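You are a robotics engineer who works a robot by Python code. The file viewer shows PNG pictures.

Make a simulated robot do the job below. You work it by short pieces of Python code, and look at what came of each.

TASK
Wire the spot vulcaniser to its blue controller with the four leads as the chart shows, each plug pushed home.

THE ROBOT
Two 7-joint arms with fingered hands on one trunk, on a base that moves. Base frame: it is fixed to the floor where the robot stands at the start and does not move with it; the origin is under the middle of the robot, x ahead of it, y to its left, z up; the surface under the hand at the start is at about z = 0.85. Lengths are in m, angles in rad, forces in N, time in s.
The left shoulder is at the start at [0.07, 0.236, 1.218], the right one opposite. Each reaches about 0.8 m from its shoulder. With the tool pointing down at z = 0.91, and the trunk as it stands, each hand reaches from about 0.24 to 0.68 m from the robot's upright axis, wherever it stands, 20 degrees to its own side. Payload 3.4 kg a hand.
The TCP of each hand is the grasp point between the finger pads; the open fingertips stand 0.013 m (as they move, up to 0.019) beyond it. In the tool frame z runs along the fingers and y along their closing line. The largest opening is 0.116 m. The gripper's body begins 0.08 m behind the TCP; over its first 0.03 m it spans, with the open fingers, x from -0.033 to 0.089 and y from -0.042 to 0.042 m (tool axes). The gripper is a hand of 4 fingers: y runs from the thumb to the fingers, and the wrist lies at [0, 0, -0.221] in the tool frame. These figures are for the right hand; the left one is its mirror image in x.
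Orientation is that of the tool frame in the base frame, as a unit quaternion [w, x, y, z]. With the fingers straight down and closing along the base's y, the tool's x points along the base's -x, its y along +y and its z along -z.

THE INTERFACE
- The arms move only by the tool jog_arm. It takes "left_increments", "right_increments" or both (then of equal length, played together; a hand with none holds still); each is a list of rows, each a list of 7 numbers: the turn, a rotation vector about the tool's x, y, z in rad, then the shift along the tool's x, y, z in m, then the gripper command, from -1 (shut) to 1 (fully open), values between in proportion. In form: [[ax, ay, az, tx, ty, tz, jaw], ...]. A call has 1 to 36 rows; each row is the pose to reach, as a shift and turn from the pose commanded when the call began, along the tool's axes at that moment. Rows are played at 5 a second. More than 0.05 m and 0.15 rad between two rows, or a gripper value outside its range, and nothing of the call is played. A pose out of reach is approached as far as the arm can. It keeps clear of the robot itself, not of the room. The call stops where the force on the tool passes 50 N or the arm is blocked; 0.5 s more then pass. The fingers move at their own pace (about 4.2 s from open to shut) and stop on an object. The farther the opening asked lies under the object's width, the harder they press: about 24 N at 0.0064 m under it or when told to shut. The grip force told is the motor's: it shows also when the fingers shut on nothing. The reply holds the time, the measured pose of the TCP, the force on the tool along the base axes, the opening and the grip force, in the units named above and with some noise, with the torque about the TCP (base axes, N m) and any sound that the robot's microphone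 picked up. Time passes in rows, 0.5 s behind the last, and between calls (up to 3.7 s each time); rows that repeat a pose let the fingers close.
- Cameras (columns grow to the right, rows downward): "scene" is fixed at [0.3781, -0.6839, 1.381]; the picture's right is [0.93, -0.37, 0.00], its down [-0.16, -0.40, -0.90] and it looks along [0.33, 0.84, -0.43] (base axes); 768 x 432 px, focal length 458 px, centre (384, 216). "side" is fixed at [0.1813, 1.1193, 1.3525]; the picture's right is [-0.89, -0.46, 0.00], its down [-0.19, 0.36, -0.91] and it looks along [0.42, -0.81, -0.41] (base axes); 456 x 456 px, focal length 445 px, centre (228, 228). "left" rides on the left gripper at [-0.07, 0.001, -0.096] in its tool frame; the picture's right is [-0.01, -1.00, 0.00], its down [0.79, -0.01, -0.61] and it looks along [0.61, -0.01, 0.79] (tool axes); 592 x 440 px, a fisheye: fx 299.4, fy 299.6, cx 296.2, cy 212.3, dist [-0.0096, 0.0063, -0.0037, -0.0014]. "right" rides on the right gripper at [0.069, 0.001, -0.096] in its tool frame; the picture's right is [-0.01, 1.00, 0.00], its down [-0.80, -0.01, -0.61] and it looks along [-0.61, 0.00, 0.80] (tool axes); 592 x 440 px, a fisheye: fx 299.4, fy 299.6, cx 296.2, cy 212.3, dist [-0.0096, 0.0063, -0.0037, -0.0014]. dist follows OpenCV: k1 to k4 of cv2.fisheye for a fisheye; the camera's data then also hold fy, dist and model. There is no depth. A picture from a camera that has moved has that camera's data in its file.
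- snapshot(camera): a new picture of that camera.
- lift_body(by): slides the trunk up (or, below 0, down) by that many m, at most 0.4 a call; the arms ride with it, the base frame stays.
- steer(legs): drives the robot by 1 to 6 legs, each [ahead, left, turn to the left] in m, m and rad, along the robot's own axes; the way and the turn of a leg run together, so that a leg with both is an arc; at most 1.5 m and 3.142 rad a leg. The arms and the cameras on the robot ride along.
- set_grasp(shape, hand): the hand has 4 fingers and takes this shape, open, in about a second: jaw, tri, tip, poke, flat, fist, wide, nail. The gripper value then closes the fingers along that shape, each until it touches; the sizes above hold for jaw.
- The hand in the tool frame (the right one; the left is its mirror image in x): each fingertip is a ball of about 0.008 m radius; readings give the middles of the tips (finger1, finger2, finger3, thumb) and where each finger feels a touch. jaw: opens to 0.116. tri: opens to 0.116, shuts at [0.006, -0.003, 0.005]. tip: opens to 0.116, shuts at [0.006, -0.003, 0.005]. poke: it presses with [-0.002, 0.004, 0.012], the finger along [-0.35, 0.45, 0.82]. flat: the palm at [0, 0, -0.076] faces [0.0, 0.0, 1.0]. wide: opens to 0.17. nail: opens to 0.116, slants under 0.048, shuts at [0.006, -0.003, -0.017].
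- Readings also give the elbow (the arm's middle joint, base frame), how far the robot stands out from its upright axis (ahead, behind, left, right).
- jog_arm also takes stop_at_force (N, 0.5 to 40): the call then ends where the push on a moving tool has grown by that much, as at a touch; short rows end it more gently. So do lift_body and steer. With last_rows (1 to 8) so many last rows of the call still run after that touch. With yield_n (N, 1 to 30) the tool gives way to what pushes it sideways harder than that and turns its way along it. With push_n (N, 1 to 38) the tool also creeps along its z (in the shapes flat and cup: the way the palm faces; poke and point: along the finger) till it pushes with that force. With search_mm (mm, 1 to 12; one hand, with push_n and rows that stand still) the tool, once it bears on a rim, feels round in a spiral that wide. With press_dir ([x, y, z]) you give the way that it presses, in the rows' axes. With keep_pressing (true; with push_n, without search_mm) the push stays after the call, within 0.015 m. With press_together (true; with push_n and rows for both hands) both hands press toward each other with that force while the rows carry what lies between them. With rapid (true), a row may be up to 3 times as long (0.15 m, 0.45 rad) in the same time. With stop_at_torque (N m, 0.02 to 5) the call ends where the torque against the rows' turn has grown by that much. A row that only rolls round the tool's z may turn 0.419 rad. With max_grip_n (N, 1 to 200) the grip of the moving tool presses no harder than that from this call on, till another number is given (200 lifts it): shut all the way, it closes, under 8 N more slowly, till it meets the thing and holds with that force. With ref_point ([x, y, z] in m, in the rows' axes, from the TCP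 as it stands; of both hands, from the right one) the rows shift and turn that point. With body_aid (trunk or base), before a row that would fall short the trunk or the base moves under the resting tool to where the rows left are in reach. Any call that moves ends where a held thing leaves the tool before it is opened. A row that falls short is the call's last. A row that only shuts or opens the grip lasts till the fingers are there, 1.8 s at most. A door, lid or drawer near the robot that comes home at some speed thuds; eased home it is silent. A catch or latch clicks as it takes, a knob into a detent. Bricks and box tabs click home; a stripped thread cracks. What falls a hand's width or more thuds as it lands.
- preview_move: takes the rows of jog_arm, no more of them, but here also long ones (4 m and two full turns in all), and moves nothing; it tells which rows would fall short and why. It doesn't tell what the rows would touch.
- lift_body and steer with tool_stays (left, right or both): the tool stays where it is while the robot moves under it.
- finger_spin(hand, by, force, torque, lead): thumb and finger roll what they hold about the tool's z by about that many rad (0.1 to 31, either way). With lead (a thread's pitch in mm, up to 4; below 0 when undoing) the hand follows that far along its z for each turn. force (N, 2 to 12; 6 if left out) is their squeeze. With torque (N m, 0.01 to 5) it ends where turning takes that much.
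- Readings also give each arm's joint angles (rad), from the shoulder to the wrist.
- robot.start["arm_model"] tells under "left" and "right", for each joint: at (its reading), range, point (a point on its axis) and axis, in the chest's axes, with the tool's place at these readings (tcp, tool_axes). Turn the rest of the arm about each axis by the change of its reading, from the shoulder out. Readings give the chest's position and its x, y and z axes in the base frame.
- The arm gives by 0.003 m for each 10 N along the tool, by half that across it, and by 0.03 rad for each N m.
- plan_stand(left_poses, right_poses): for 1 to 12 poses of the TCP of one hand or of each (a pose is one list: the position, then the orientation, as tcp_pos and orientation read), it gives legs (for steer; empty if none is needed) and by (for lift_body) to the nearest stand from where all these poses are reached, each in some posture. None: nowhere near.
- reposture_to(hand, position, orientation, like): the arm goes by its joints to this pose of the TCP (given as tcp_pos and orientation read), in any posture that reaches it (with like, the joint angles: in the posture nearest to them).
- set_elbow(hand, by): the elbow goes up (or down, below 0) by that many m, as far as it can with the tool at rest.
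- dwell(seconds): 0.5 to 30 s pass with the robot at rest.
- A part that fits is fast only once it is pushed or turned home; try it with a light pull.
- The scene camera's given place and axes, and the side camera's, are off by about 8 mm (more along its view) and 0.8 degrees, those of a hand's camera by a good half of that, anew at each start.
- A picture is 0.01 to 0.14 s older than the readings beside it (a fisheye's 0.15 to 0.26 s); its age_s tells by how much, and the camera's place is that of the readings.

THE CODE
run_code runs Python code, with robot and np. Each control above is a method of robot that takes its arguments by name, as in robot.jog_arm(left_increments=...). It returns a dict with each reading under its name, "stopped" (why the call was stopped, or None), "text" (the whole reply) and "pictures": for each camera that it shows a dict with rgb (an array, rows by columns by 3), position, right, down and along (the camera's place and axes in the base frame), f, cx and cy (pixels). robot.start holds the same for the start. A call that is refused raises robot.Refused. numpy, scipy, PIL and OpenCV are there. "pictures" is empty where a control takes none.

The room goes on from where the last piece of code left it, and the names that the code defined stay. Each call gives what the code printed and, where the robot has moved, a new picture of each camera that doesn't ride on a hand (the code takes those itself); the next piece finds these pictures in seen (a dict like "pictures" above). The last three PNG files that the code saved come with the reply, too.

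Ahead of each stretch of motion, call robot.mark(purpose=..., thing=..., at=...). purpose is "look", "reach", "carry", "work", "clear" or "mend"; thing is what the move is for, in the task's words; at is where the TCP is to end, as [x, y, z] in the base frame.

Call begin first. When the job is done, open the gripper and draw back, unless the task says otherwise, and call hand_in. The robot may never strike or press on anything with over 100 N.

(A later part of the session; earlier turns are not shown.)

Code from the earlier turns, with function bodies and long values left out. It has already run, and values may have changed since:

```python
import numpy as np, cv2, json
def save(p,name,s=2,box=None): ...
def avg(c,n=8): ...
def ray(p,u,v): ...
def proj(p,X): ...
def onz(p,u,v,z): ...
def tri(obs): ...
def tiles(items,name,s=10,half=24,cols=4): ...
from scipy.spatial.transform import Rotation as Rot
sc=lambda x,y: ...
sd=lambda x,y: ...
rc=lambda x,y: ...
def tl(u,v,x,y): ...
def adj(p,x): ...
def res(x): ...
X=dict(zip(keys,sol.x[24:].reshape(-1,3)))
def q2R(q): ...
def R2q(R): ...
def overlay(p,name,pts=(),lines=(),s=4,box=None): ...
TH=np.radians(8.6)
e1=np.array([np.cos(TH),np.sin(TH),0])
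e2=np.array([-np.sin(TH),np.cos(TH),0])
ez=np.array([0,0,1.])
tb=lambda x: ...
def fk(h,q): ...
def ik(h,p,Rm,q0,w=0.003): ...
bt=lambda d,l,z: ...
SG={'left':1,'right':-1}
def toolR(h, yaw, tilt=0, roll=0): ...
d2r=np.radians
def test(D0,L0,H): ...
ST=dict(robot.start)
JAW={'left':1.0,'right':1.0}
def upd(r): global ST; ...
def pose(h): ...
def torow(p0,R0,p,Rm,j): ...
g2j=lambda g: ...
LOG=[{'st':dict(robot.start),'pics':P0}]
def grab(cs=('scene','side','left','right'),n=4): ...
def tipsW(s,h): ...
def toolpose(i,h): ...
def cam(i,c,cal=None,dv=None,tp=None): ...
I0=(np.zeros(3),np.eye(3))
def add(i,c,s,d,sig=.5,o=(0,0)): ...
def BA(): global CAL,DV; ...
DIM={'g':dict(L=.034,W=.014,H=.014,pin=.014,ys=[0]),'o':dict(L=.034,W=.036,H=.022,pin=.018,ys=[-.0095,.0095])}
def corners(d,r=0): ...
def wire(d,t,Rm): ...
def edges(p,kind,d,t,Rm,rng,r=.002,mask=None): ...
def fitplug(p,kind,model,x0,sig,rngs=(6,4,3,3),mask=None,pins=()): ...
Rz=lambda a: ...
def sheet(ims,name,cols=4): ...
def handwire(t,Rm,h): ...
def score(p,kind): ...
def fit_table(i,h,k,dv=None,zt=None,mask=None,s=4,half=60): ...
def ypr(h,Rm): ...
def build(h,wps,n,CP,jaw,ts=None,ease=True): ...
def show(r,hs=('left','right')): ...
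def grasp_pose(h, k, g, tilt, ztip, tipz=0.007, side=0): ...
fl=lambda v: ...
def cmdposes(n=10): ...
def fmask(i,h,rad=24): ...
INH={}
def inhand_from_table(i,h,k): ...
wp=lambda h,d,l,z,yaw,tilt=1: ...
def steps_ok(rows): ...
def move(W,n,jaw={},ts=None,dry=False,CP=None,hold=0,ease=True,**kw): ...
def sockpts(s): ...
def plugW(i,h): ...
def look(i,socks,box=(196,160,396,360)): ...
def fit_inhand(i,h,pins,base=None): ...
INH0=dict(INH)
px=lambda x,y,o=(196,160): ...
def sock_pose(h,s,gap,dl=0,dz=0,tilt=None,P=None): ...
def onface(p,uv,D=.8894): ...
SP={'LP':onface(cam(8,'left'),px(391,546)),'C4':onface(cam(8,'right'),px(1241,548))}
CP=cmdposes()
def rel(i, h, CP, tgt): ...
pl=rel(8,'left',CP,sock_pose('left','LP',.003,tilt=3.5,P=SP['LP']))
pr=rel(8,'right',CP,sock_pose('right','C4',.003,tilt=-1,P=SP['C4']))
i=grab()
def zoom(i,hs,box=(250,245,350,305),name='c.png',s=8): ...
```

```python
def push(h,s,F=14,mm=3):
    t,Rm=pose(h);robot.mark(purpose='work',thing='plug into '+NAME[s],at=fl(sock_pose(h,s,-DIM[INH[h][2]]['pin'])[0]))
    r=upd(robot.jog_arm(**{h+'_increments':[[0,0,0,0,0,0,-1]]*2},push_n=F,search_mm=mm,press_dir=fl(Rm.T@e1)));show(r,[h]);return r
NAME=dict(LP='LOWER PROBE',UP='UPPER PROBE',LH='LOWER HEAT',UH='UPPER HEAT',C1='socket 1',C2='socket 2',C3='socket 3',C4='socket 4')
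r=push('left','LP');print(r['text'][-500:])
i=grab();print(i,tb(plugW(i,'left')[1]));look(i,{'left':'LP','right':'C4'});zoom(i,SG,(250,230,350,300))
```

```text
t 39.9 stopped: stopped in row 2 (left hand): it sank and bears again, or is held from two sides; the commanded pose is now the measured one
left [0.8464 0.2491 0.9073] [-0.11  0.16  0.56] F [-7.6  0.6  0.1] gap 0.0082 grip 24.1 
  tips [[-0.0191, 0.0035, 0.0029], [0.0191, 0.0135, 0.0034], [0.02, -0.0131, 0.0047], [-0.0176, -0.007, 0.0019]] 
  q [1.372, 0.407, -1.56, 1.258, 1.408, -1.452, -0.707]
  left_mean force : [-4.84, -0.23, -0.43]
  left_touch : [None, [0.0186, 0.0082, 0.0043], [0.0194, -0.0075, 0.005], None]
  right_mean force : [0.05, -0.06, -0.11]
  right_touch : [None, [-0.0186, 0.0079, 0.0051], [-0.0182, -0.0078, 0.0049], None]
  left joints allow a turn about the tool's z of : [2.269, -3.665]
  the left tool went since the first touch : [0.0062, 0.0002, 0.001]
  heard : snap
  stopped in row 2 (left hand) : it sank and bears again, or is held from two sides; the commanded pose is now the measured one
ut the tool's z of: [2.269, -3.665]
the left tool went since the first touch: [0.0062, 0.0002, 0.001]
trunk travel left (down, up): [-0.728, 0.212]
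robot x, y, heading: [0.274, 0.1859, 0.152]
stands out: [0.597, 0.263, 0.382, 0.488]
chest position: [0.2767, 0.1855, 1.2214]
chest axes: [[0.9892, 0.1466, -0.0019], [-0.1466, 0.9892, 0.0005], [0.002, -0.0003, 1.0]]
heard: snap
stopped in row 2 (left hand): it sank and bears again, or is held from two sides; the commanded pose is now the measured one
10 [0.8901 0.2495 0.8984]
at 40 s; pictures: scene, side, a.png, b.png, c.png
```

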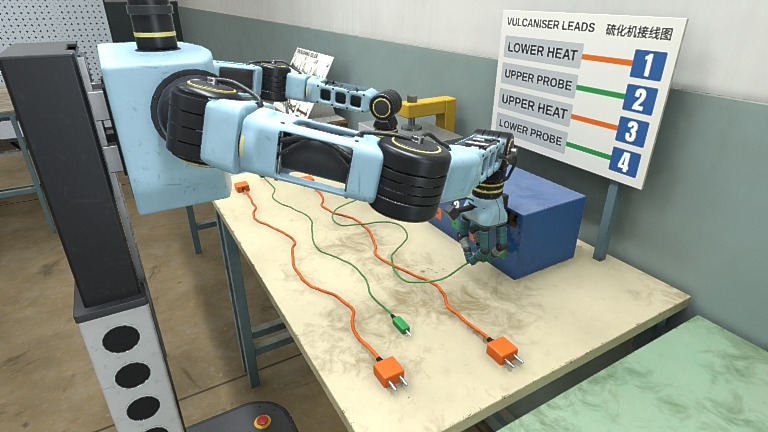

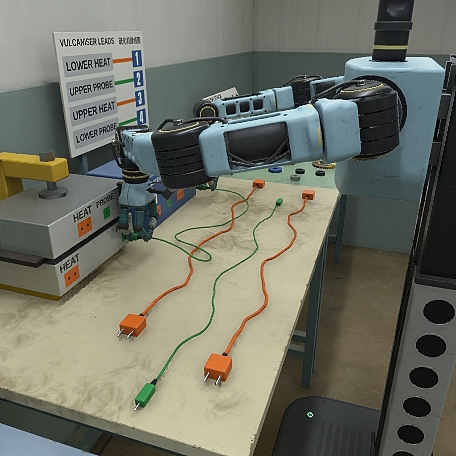

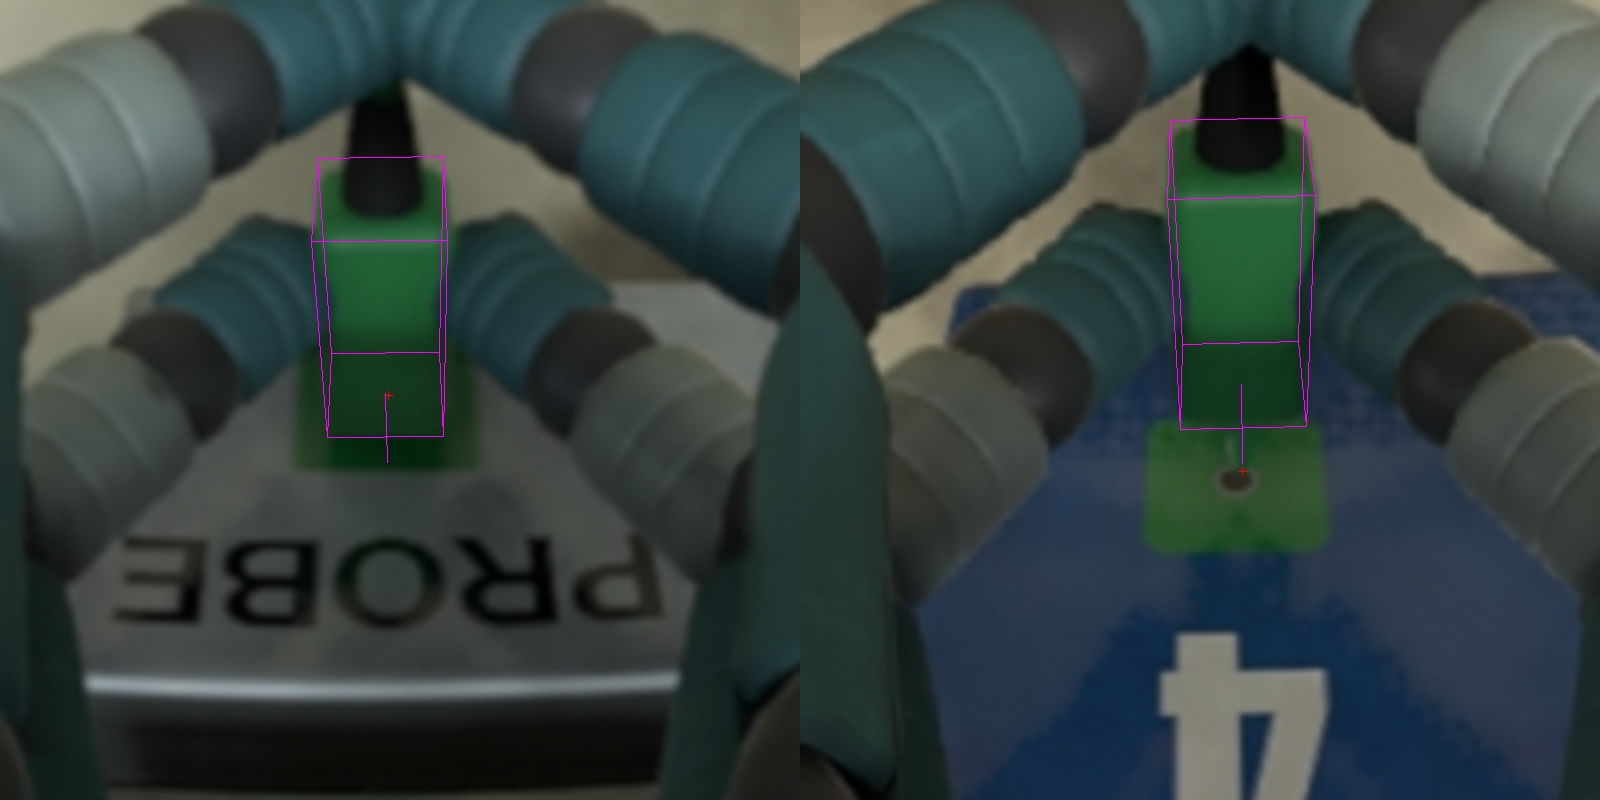

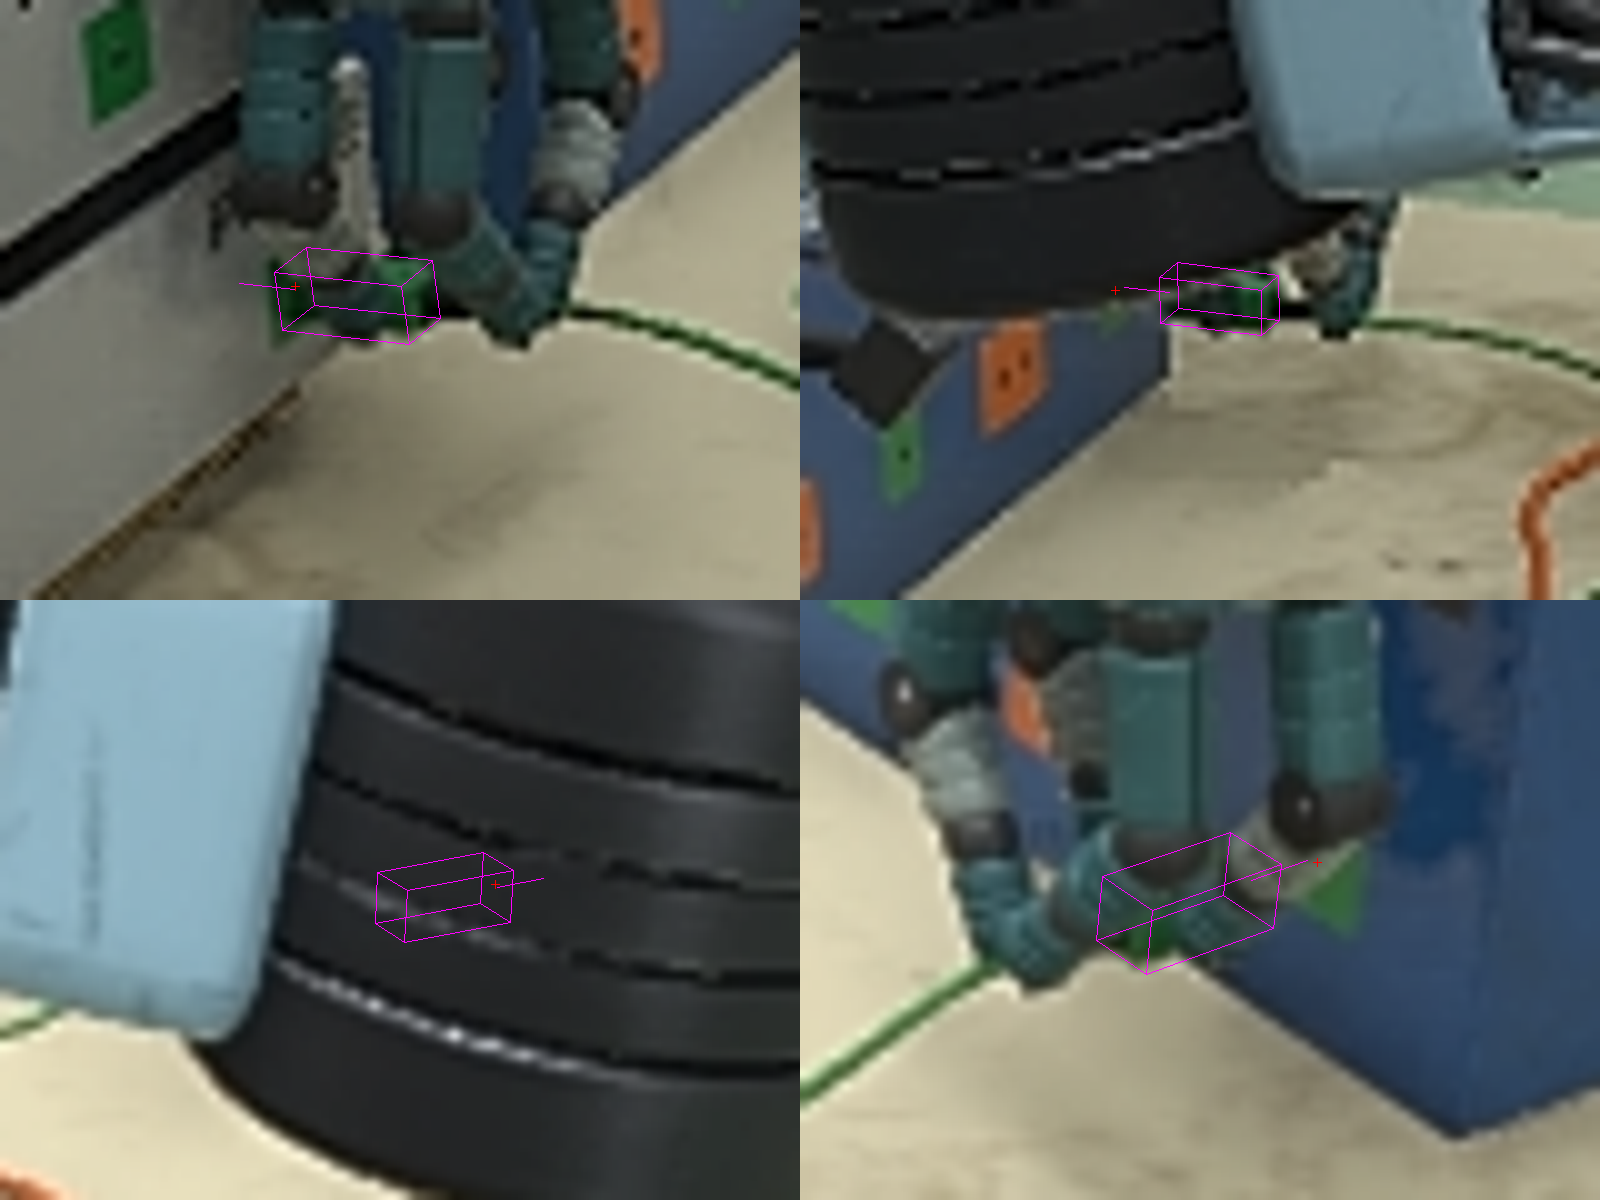

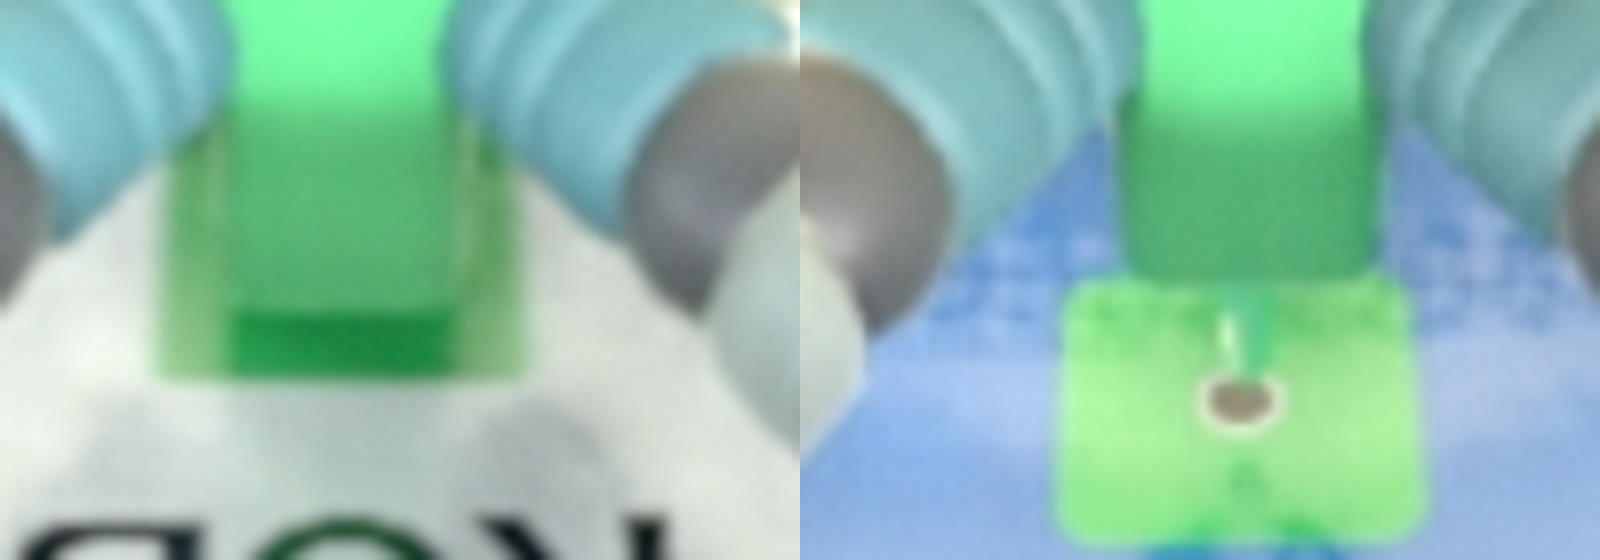

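```python
def about(tp,h,dtilt,shift):
    t,Rm=tp;c=np.array([SG[h]*.019,0,.005]);R2=Rot.from_rotvec(-e2*d2r(dtilt)).as_matrix()@Rm;return t+Rm@c-R2@c+shift,R2
CP=cmdposes();h='right'
w=[about(CP[h],h,0.3,bt(.003,-.0005,0)),about(CP[h],h,1.8,bt(.014,-.0005,0)),about(CP[h],h,3.5,bt(.024,-.0005,0))]
robot.mark(purpose='work',thing='plug into socket 4',at=fl(w[-1][0]-.004*e1))
r=move({h:w},10,CP=CP,ts=[0,.18,.55,1],ease=False,hold=1,stop_at_force=11)
i=grab();print(i,tb(plugW(i,'right')[1]));look(i,{'left':'LP','right':'C4'});zoom(i,SG,(250,230,350,300))
```

```text
rows 10
t 42.5 stopped: stopped in row 10 (right hand): the force on the tool changed by as much as was asked; the commanded pose now lies on the row's line, as far along as the tool got
right [ 0.8491 -0.1439  0.9021] [-0.92  1.49 -0.1 ] F [ 3.1  0.7 -3.8] gap 0.0003 grip 24.5 
  tips [[0.0184, 0.0046, 0.0051], [-0.0187, 0.0129, 0.0048], [-0.0192, -0.013, 0.0048], [0.0188, -0.0042, 0.0038]] 
  q [1.3, 0.817, -1.466, 1.365, 1.391, -1.421, -1.004]
  left_touch : [None, [0.0186, 0.0082, 0.003], [0.0188, -0.0086, 0.0047], None]
  right_touch : [None, [-0.0186, 0.0081, 0.0055], [-0.0176, -0.0077, 0.0046], None]
  right joints allow a turn about the tool's z of : [4.014, -1.92]
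  heard : snap
  stopped in row 10 (right hand) : the force on the tool changed by as much as was asked; the commanded pose now lies on the row's line, as far along as the tool got
11 [ 0.8885 -0.1448  0.8962]
at 43 s; pictures: scene, side, a.png, b.png, c.png
```

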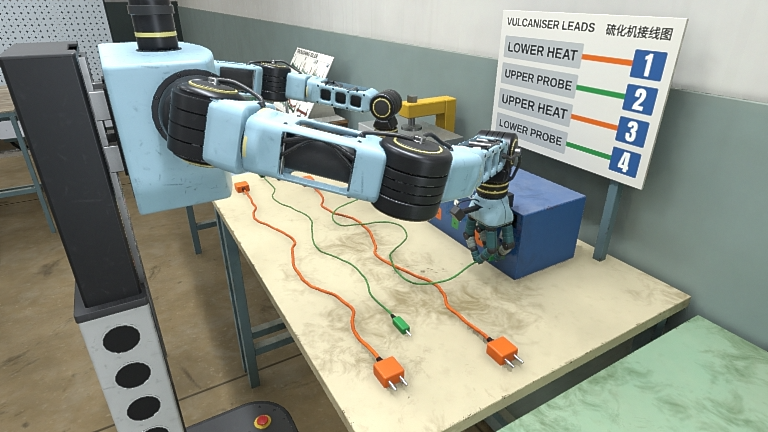

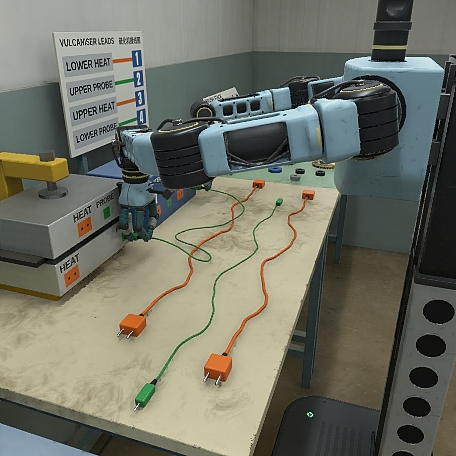

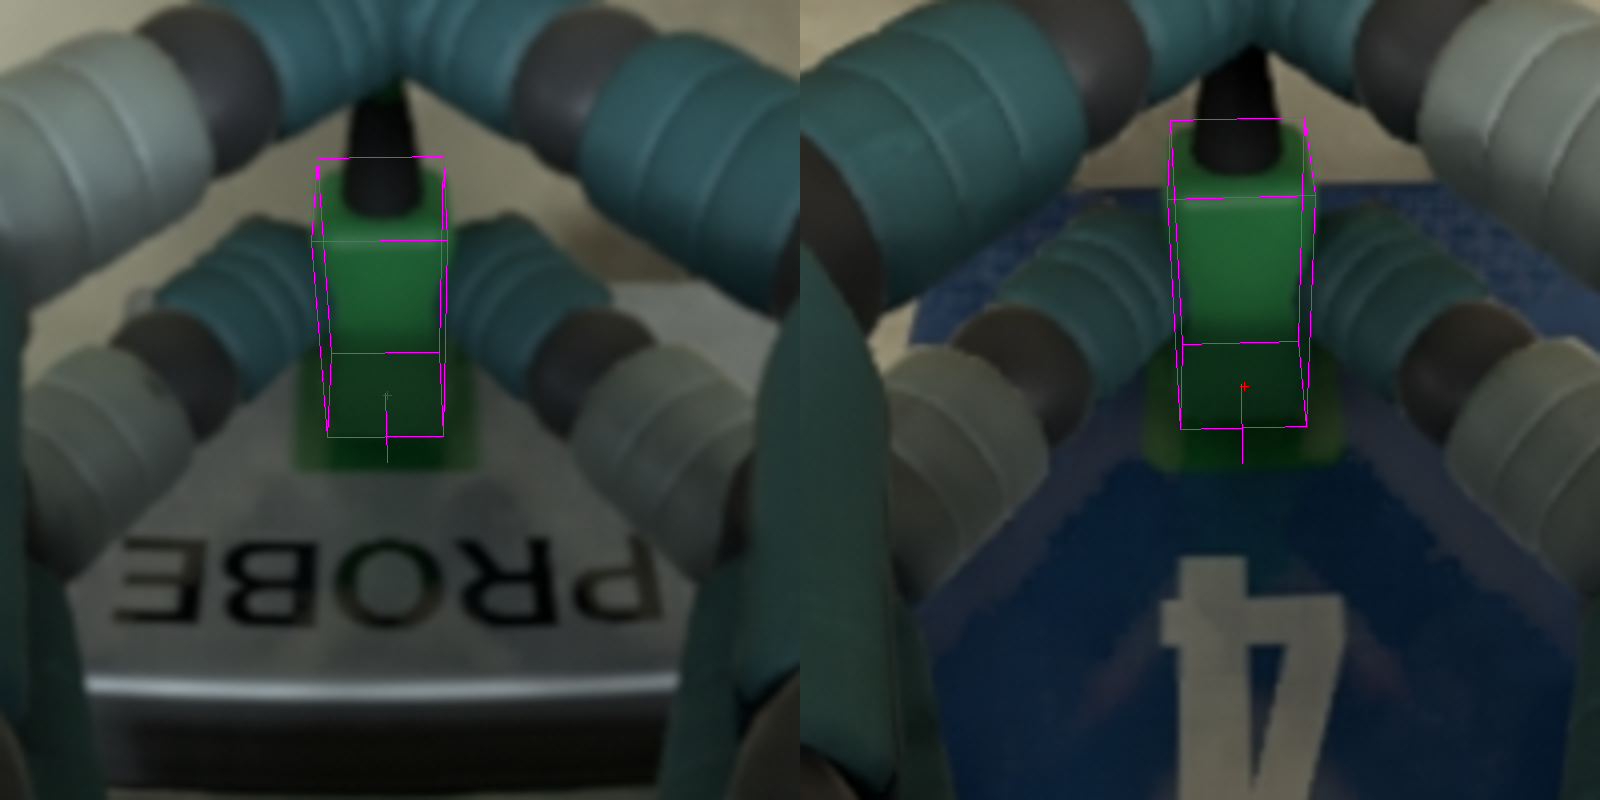

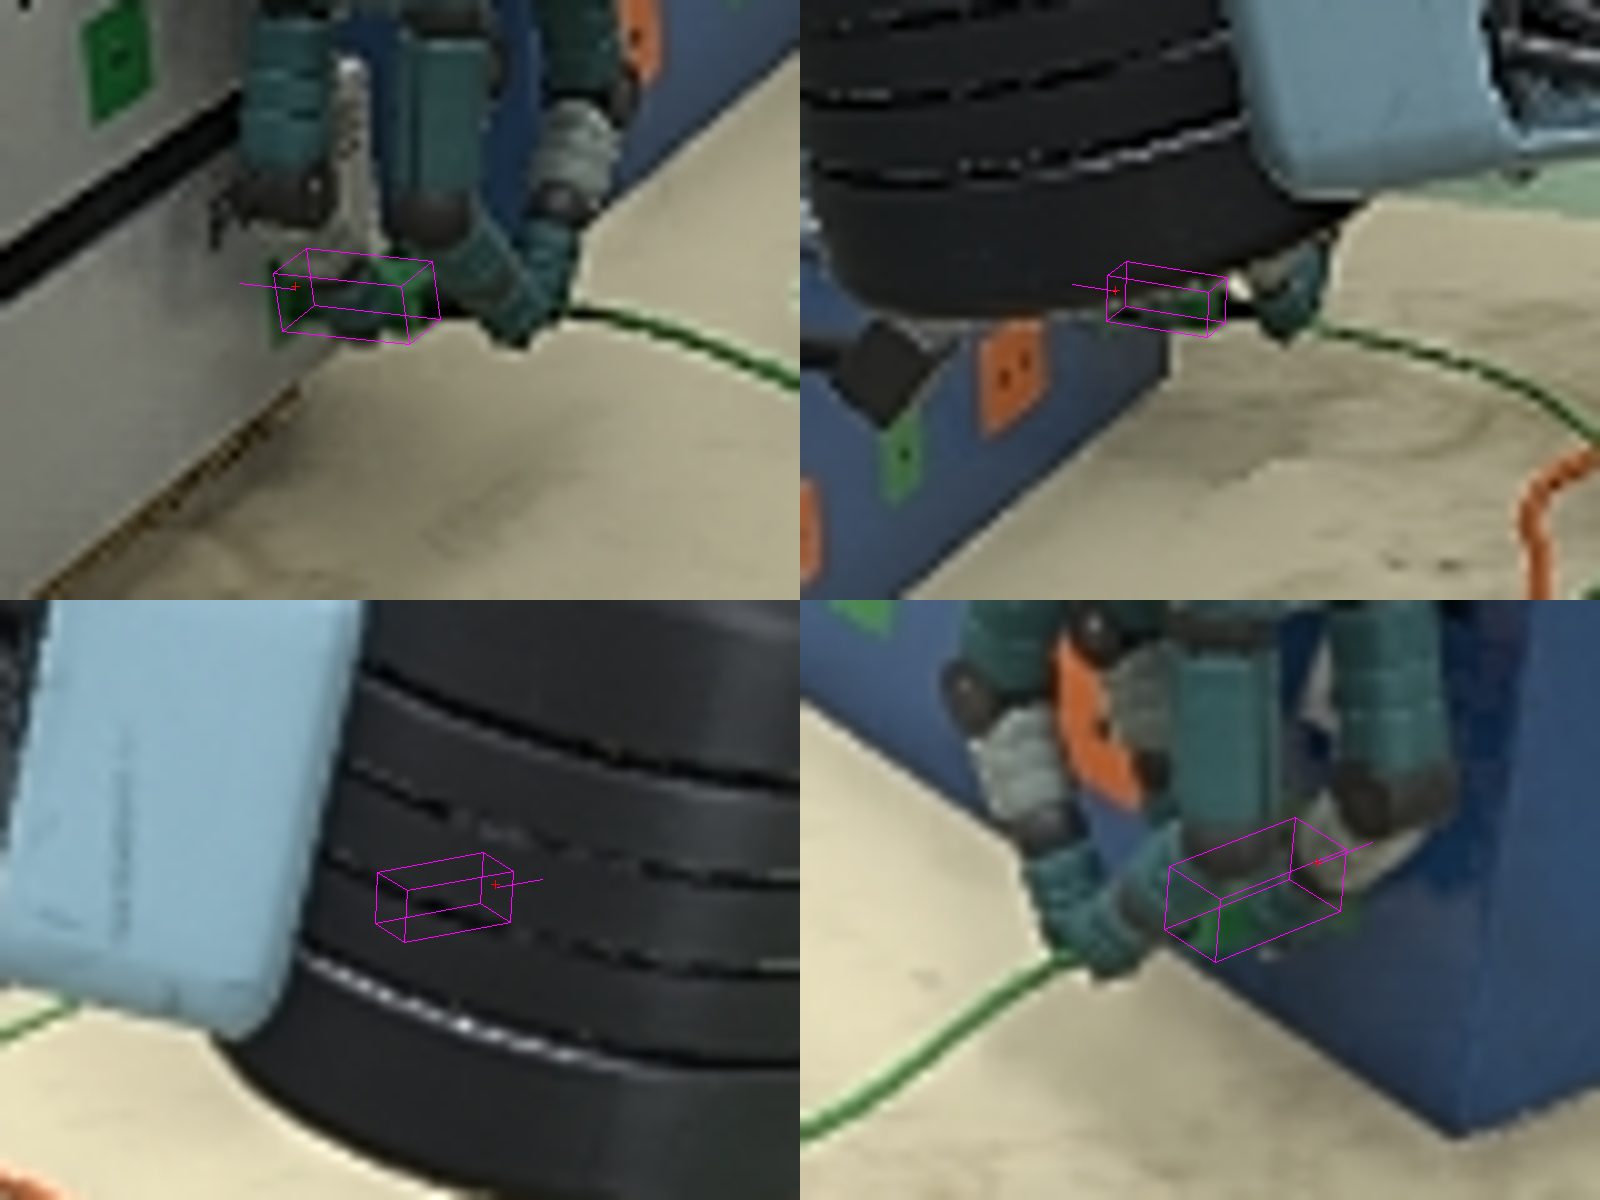

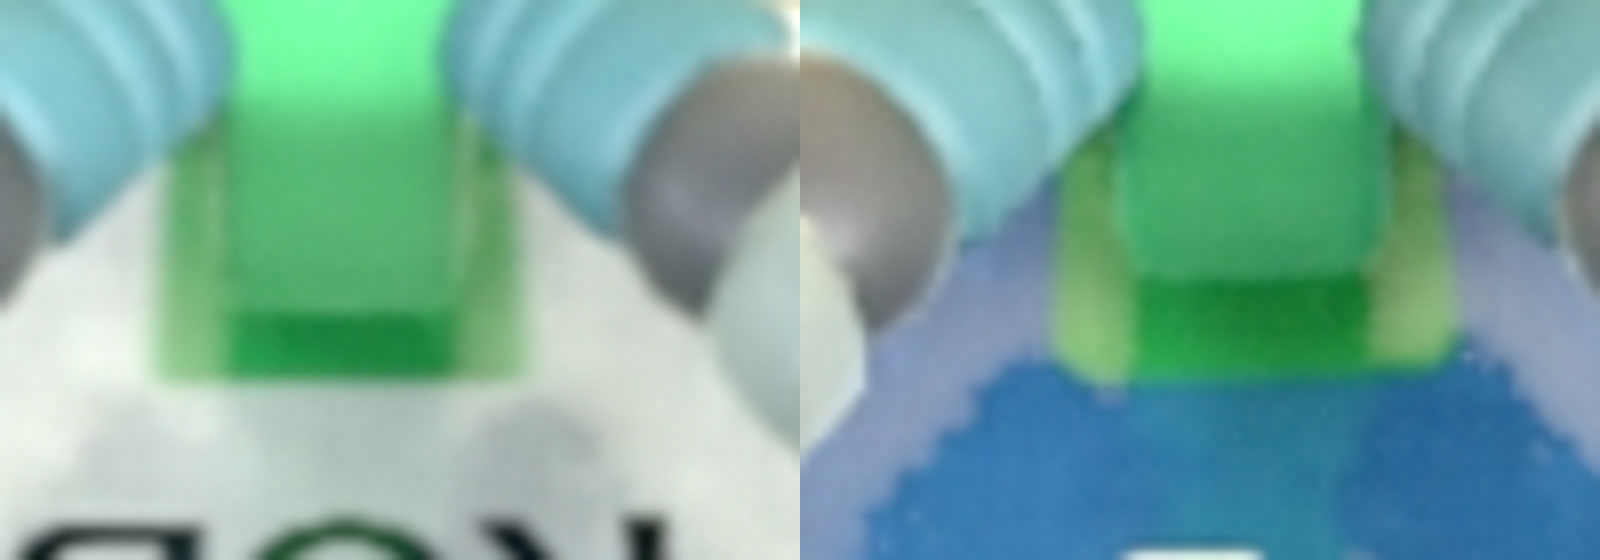

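```python
def press(h,s,F=10,n=5,shift=(0,0,0),**kw):
    t,Rm=pose(h);robot.mark(purpose='work',thing='plug into '+NAME[s],at=fl(sock_pose(h,s,-DIM[INH[h][2]]['pin'])[0]))
    r=upd(robot.jog_arm(**{h+'_increments':[[0,0,0,*fl(Rm.T@bt(*shift)),-1]]*n},push_n=F,press_dir=fl(Rm.T@e1),**kw));show(r,[h]);return r
r=press('right','C4',10,5,(0,0,-.0007))
i=grab();print(i,tb(plugW(i,'right')[1]));zoom(i,SG,(250,190,350,300))
```

```text
t 43.9 stopped: None
right [ 0.851  -0.1451  0.902 ] [-1.03  1.94 -0.24] F [-9.8  0.3 -3.2] gap 0.0003 grip 23.9 
  tips [[0.0184, 0.0046, 0.0051], [-0.0187, 0.0129, 0.0048], [-0.0192, -0.013, 0.0048], [0.0188, -0.0042, 0.0038]] 
  q [1.299, 0.81, -1.464, 1.354, 1.384, -1.414, -1.007]
  left_mean force : [-3.27, 0.37, 0.11]
  left_touch : [None, [0.0181, 0.0074, 0.0042], [0.0191, -0.0081, 0.005], None]
  right_mean force : [-7.98, -0.74, -2.93]
  right_touch : [None, [-0.019, 0.0084, 0.0055], [-0.0181, -0.0078, 0.0053], None]
  right joints allow a turn about the tool's z of : [4.014, -1.92]
12 [ 0.8902 -0.1451  0.8959]
at 44 s; pictures: scene, side, c.png
```

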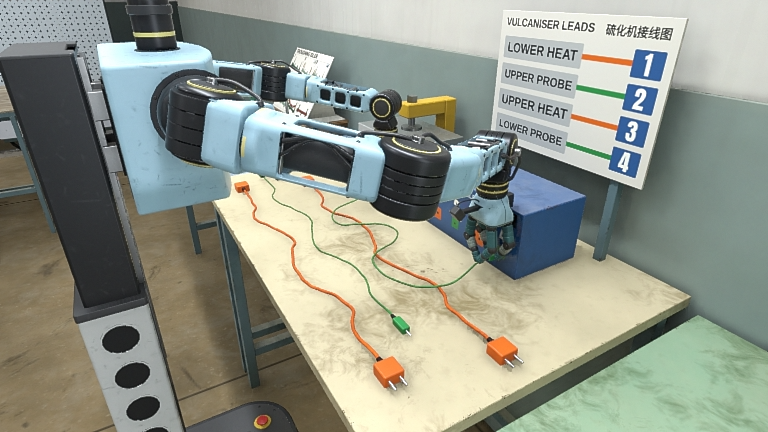

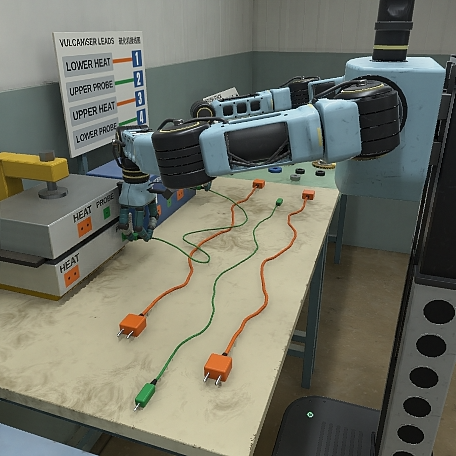

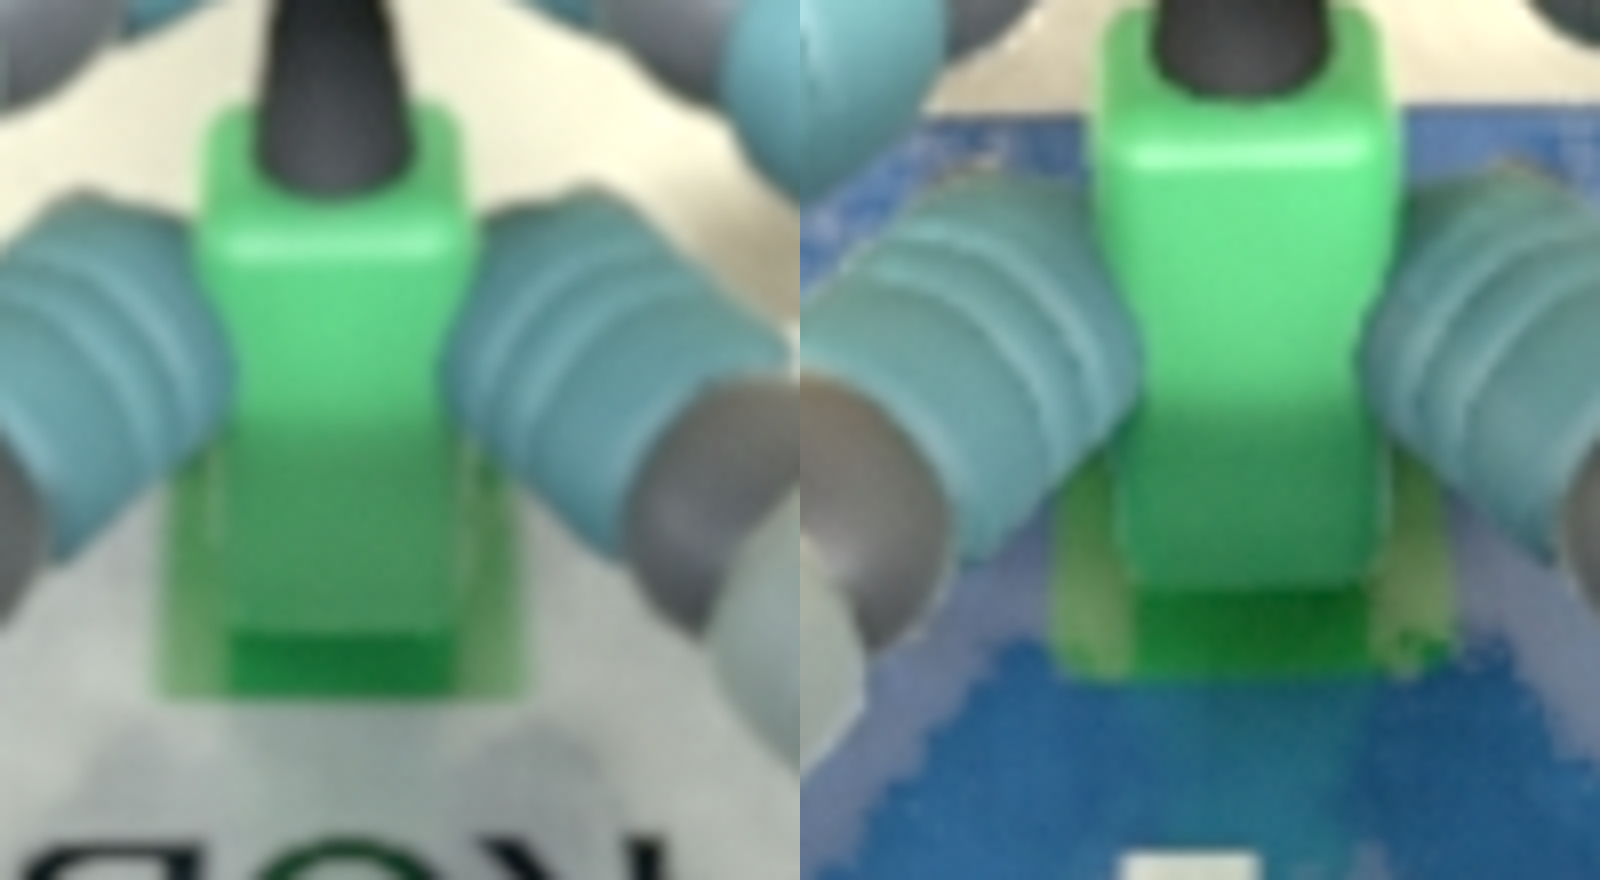

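```python
def tug(socks,F=3.):
    a={}
    for h in socks:
        t,Rm=pose(h);f=tb(np.array(ST[h+'_force']));d=np.clip((F-f[0])/6700,0,.003);print(h,f,d)
        a[h+'_increments']=[[0,0,0,*[float(v) for v in Rm.T@(-d*e1)],-1]]*3
    robot.mark(purpose='work',thing='light pull on the plugs in '+' and '.join(NAME[s] for s in socks.values()),at=fl(t))
    r=upd(robot.jog_arm(**a));show(r,list(socks));return r
r=tug({'left':'LP','right':'C4'})
i=grab();print(i,tb(plugW(i,'left')[1]),tb(plugW(i,'right')[1]));zoom(i,SG,(250,190,350,300))
```

```text
left [-2.6397  0.6015 -0.4   ] 0.0008417515164385334
right [-9.7704  0.264  -3.2   ] 0.0019060267624311053
t 44.8 stopped: None
left [0.8461 0.2491 0.9072] [0.   0.27 0.55] F [-1.6  1.6  0.5] gap 0.0081 grip 24.2 
  tips [[-0.0191, 0.0035, 0.0029], [0.0191, 0.0135, 0.0034], [0.02, -0.0131, 0.0047], [-0.0196, -0.0066, 0.0019]] 
  q [1.372, 0.41, -1.56, 1.267, 1.405, -1.452, -0.702]
right [ 0.8508 -0.1451  0.902 ] [-1.14  2.05 -0.25] F [-6.4 -0.1 -2.9] gap 0.0003 grip 24.3 
  tips [[0.0182, 0.0059, 0.0048], [-0.0187, 0.0129, 0.0048], [-0.0192, -0.013, 0.0048], [0.0188, -0.0042, 0.0038]] 
  q [1.299, 0.817, -1.464, 1.367, 1.382, -1.412, -1.0]
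  left_mean force : [-1.68, 0.27, 0.39]
  left_touch : [None, [0.0198, 0.008, 0.0037], [0.0188, -0.0085, 0.0046], None]
  right_mean force : [-6.87, -0.5, -2.59]
  right_touch : [None, [-0.019, 0.0081, 0.0045], [-0.0185, -0.0079, 0.0048], None]
  left joints allow a turn about the tool's z of : [2.269, -3.665]
  right joints allow a turn about the tool's z of : [4.014, -1.92]
13 [0.8898 0.2496 0.8984] [ 0.89   -0.1452  0.896 ]
at 45 s; pictures: scene, side, c.png
```

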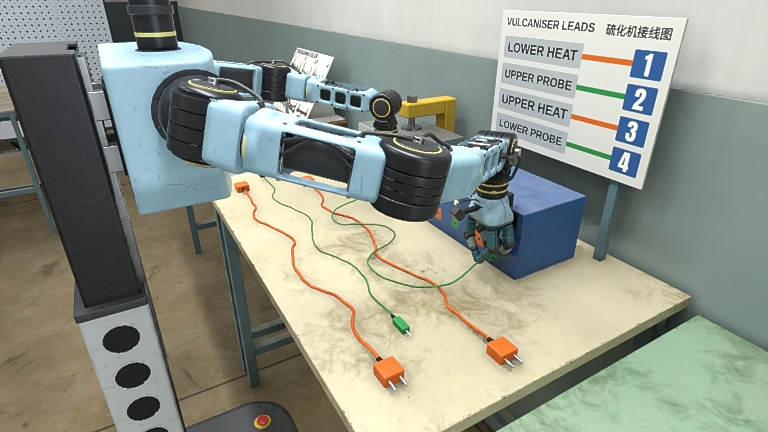

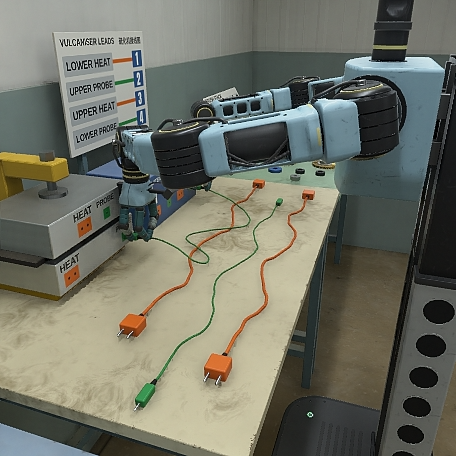

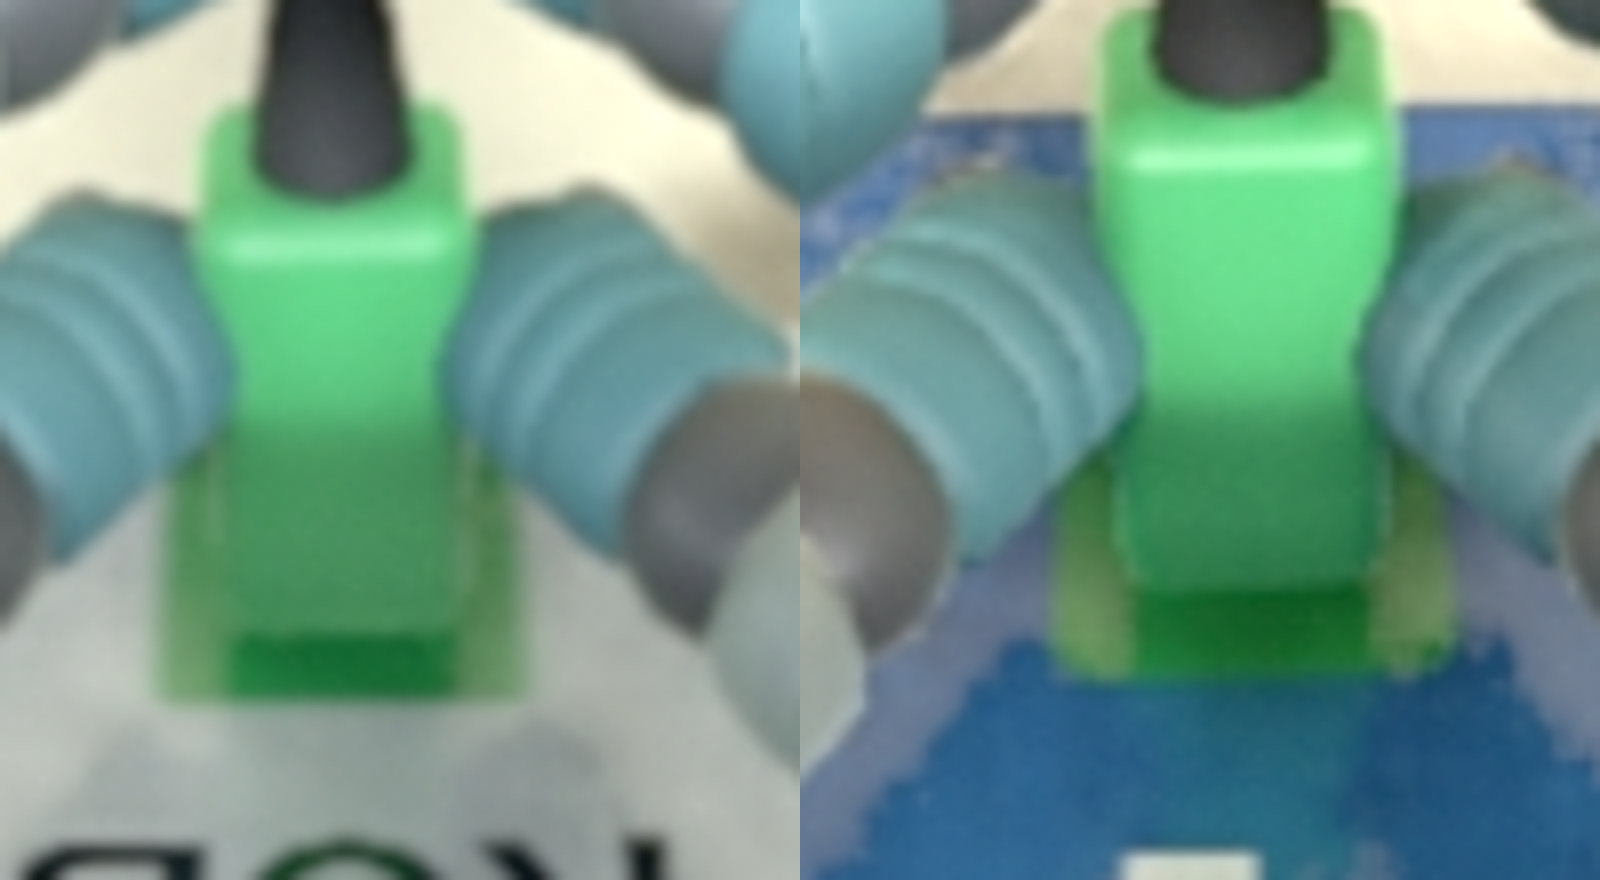

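```python
CP=cmdposes()
for h in SG: print(h,'cmd',tb(CP[h][0]),ypr(h,CP[h][1]),'est',tb(toolpose(13,h)[0]))
def tug(socks,F=2.5,k=1800):
    a={}
    for h in socks:
        t,Rm=pose(h);f=tb(np.array(ST[h+'_force']));d=np.clip((F-f[0])/k,0,.011);print(h,f,d)
        a[h+'_increments']=[[0,0,0,*[float(v) for v in Rm.T@(-d*s*e1)],-1] for s in(.6,1,1,1)]
    robot.mark(purpose='work',thing='light pull on the plugs in '+' and '.join(NAME[s] for s in socks.values()),at=fl(t))
    r=upd(robot.jog_arm(**a));show(r,list(socks));return r
r=tug({'left':'LP','right':'C4'})
i=grab();print(i,tb(plugW(i,'left')[1]),tb(plugW(i,'right')[1]));zoom(i,SG,(250,190,350,300))
```

```text
left cmd [0.8462 0.2495 0.9062] [-0.02  0.29  0.42] est [0.8469 0.2491 0.907 ]
right cmd [ 0.8518 -0.1443  0.9029] [-1.05  2.38 -0.16] est [ 0.8504 -0.1449  0.9018]
left [-1.5854  1.5545  0.5   ] 0.0022696475218932158
right [-6.3937 -0.1456 -2.9   ] 0.004940918932435675
t 45.7 stopped: None
left [0.8458 0.2494 0.906 ] [0.   0.5  0.54] F [3.7 0.5 1.6] gap 0.0082 grip 24.2 
  tips [[-0.0191, 0.0035, 0.0029], [0.0191, 0.0135, 0.0034], [0.02, -0.0131, 0.0047], [-0.0196, -0.0066, 0.0019]] 
  q [1.372, 0.421, -1.56, 1.292, 1.401, -1.45, -0.686]
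right [ 0.8484 -0.1456  0.902 ] [-1.14  2.39 -0.27] F [ 3.6 -0.7 -2.9] gap 0.0003 grip 24.4 
  tips [[0.0182, 0.0059, 0.0048], [-0.0187, 0.0129, 0.0048], [-0.0192, -0.013, 0.0048], [0.0188, -0.0042, 0.0038]] 
  q [1.297, 0.833, -1.463, 1.396, 1.377, -1.41, -0.988]
  left_mean force : [2.77, 0.9, 1.97]
  left_touch : [None, [0.0184, 0.0082, 0.004], [0.0186, -0.0084, 0.005], None]
  right_mean force : [2.47, 0.46, -2.64]
  right_touch : [None, [-0.0193, 0.0086, 0.0052], [-0.0181, -0.0082, 0.005], None]
  left joints allow a turn about the tool's z of : [2.269, -3.665]
  right joints allow a turn about the tool's z of : [4.014, -1.92]
14 [0.8893 0.2494 0.8974] [ 0.8885 -0.1453  0.8967]
at 46 s; pictures: scene, side, c.png
```

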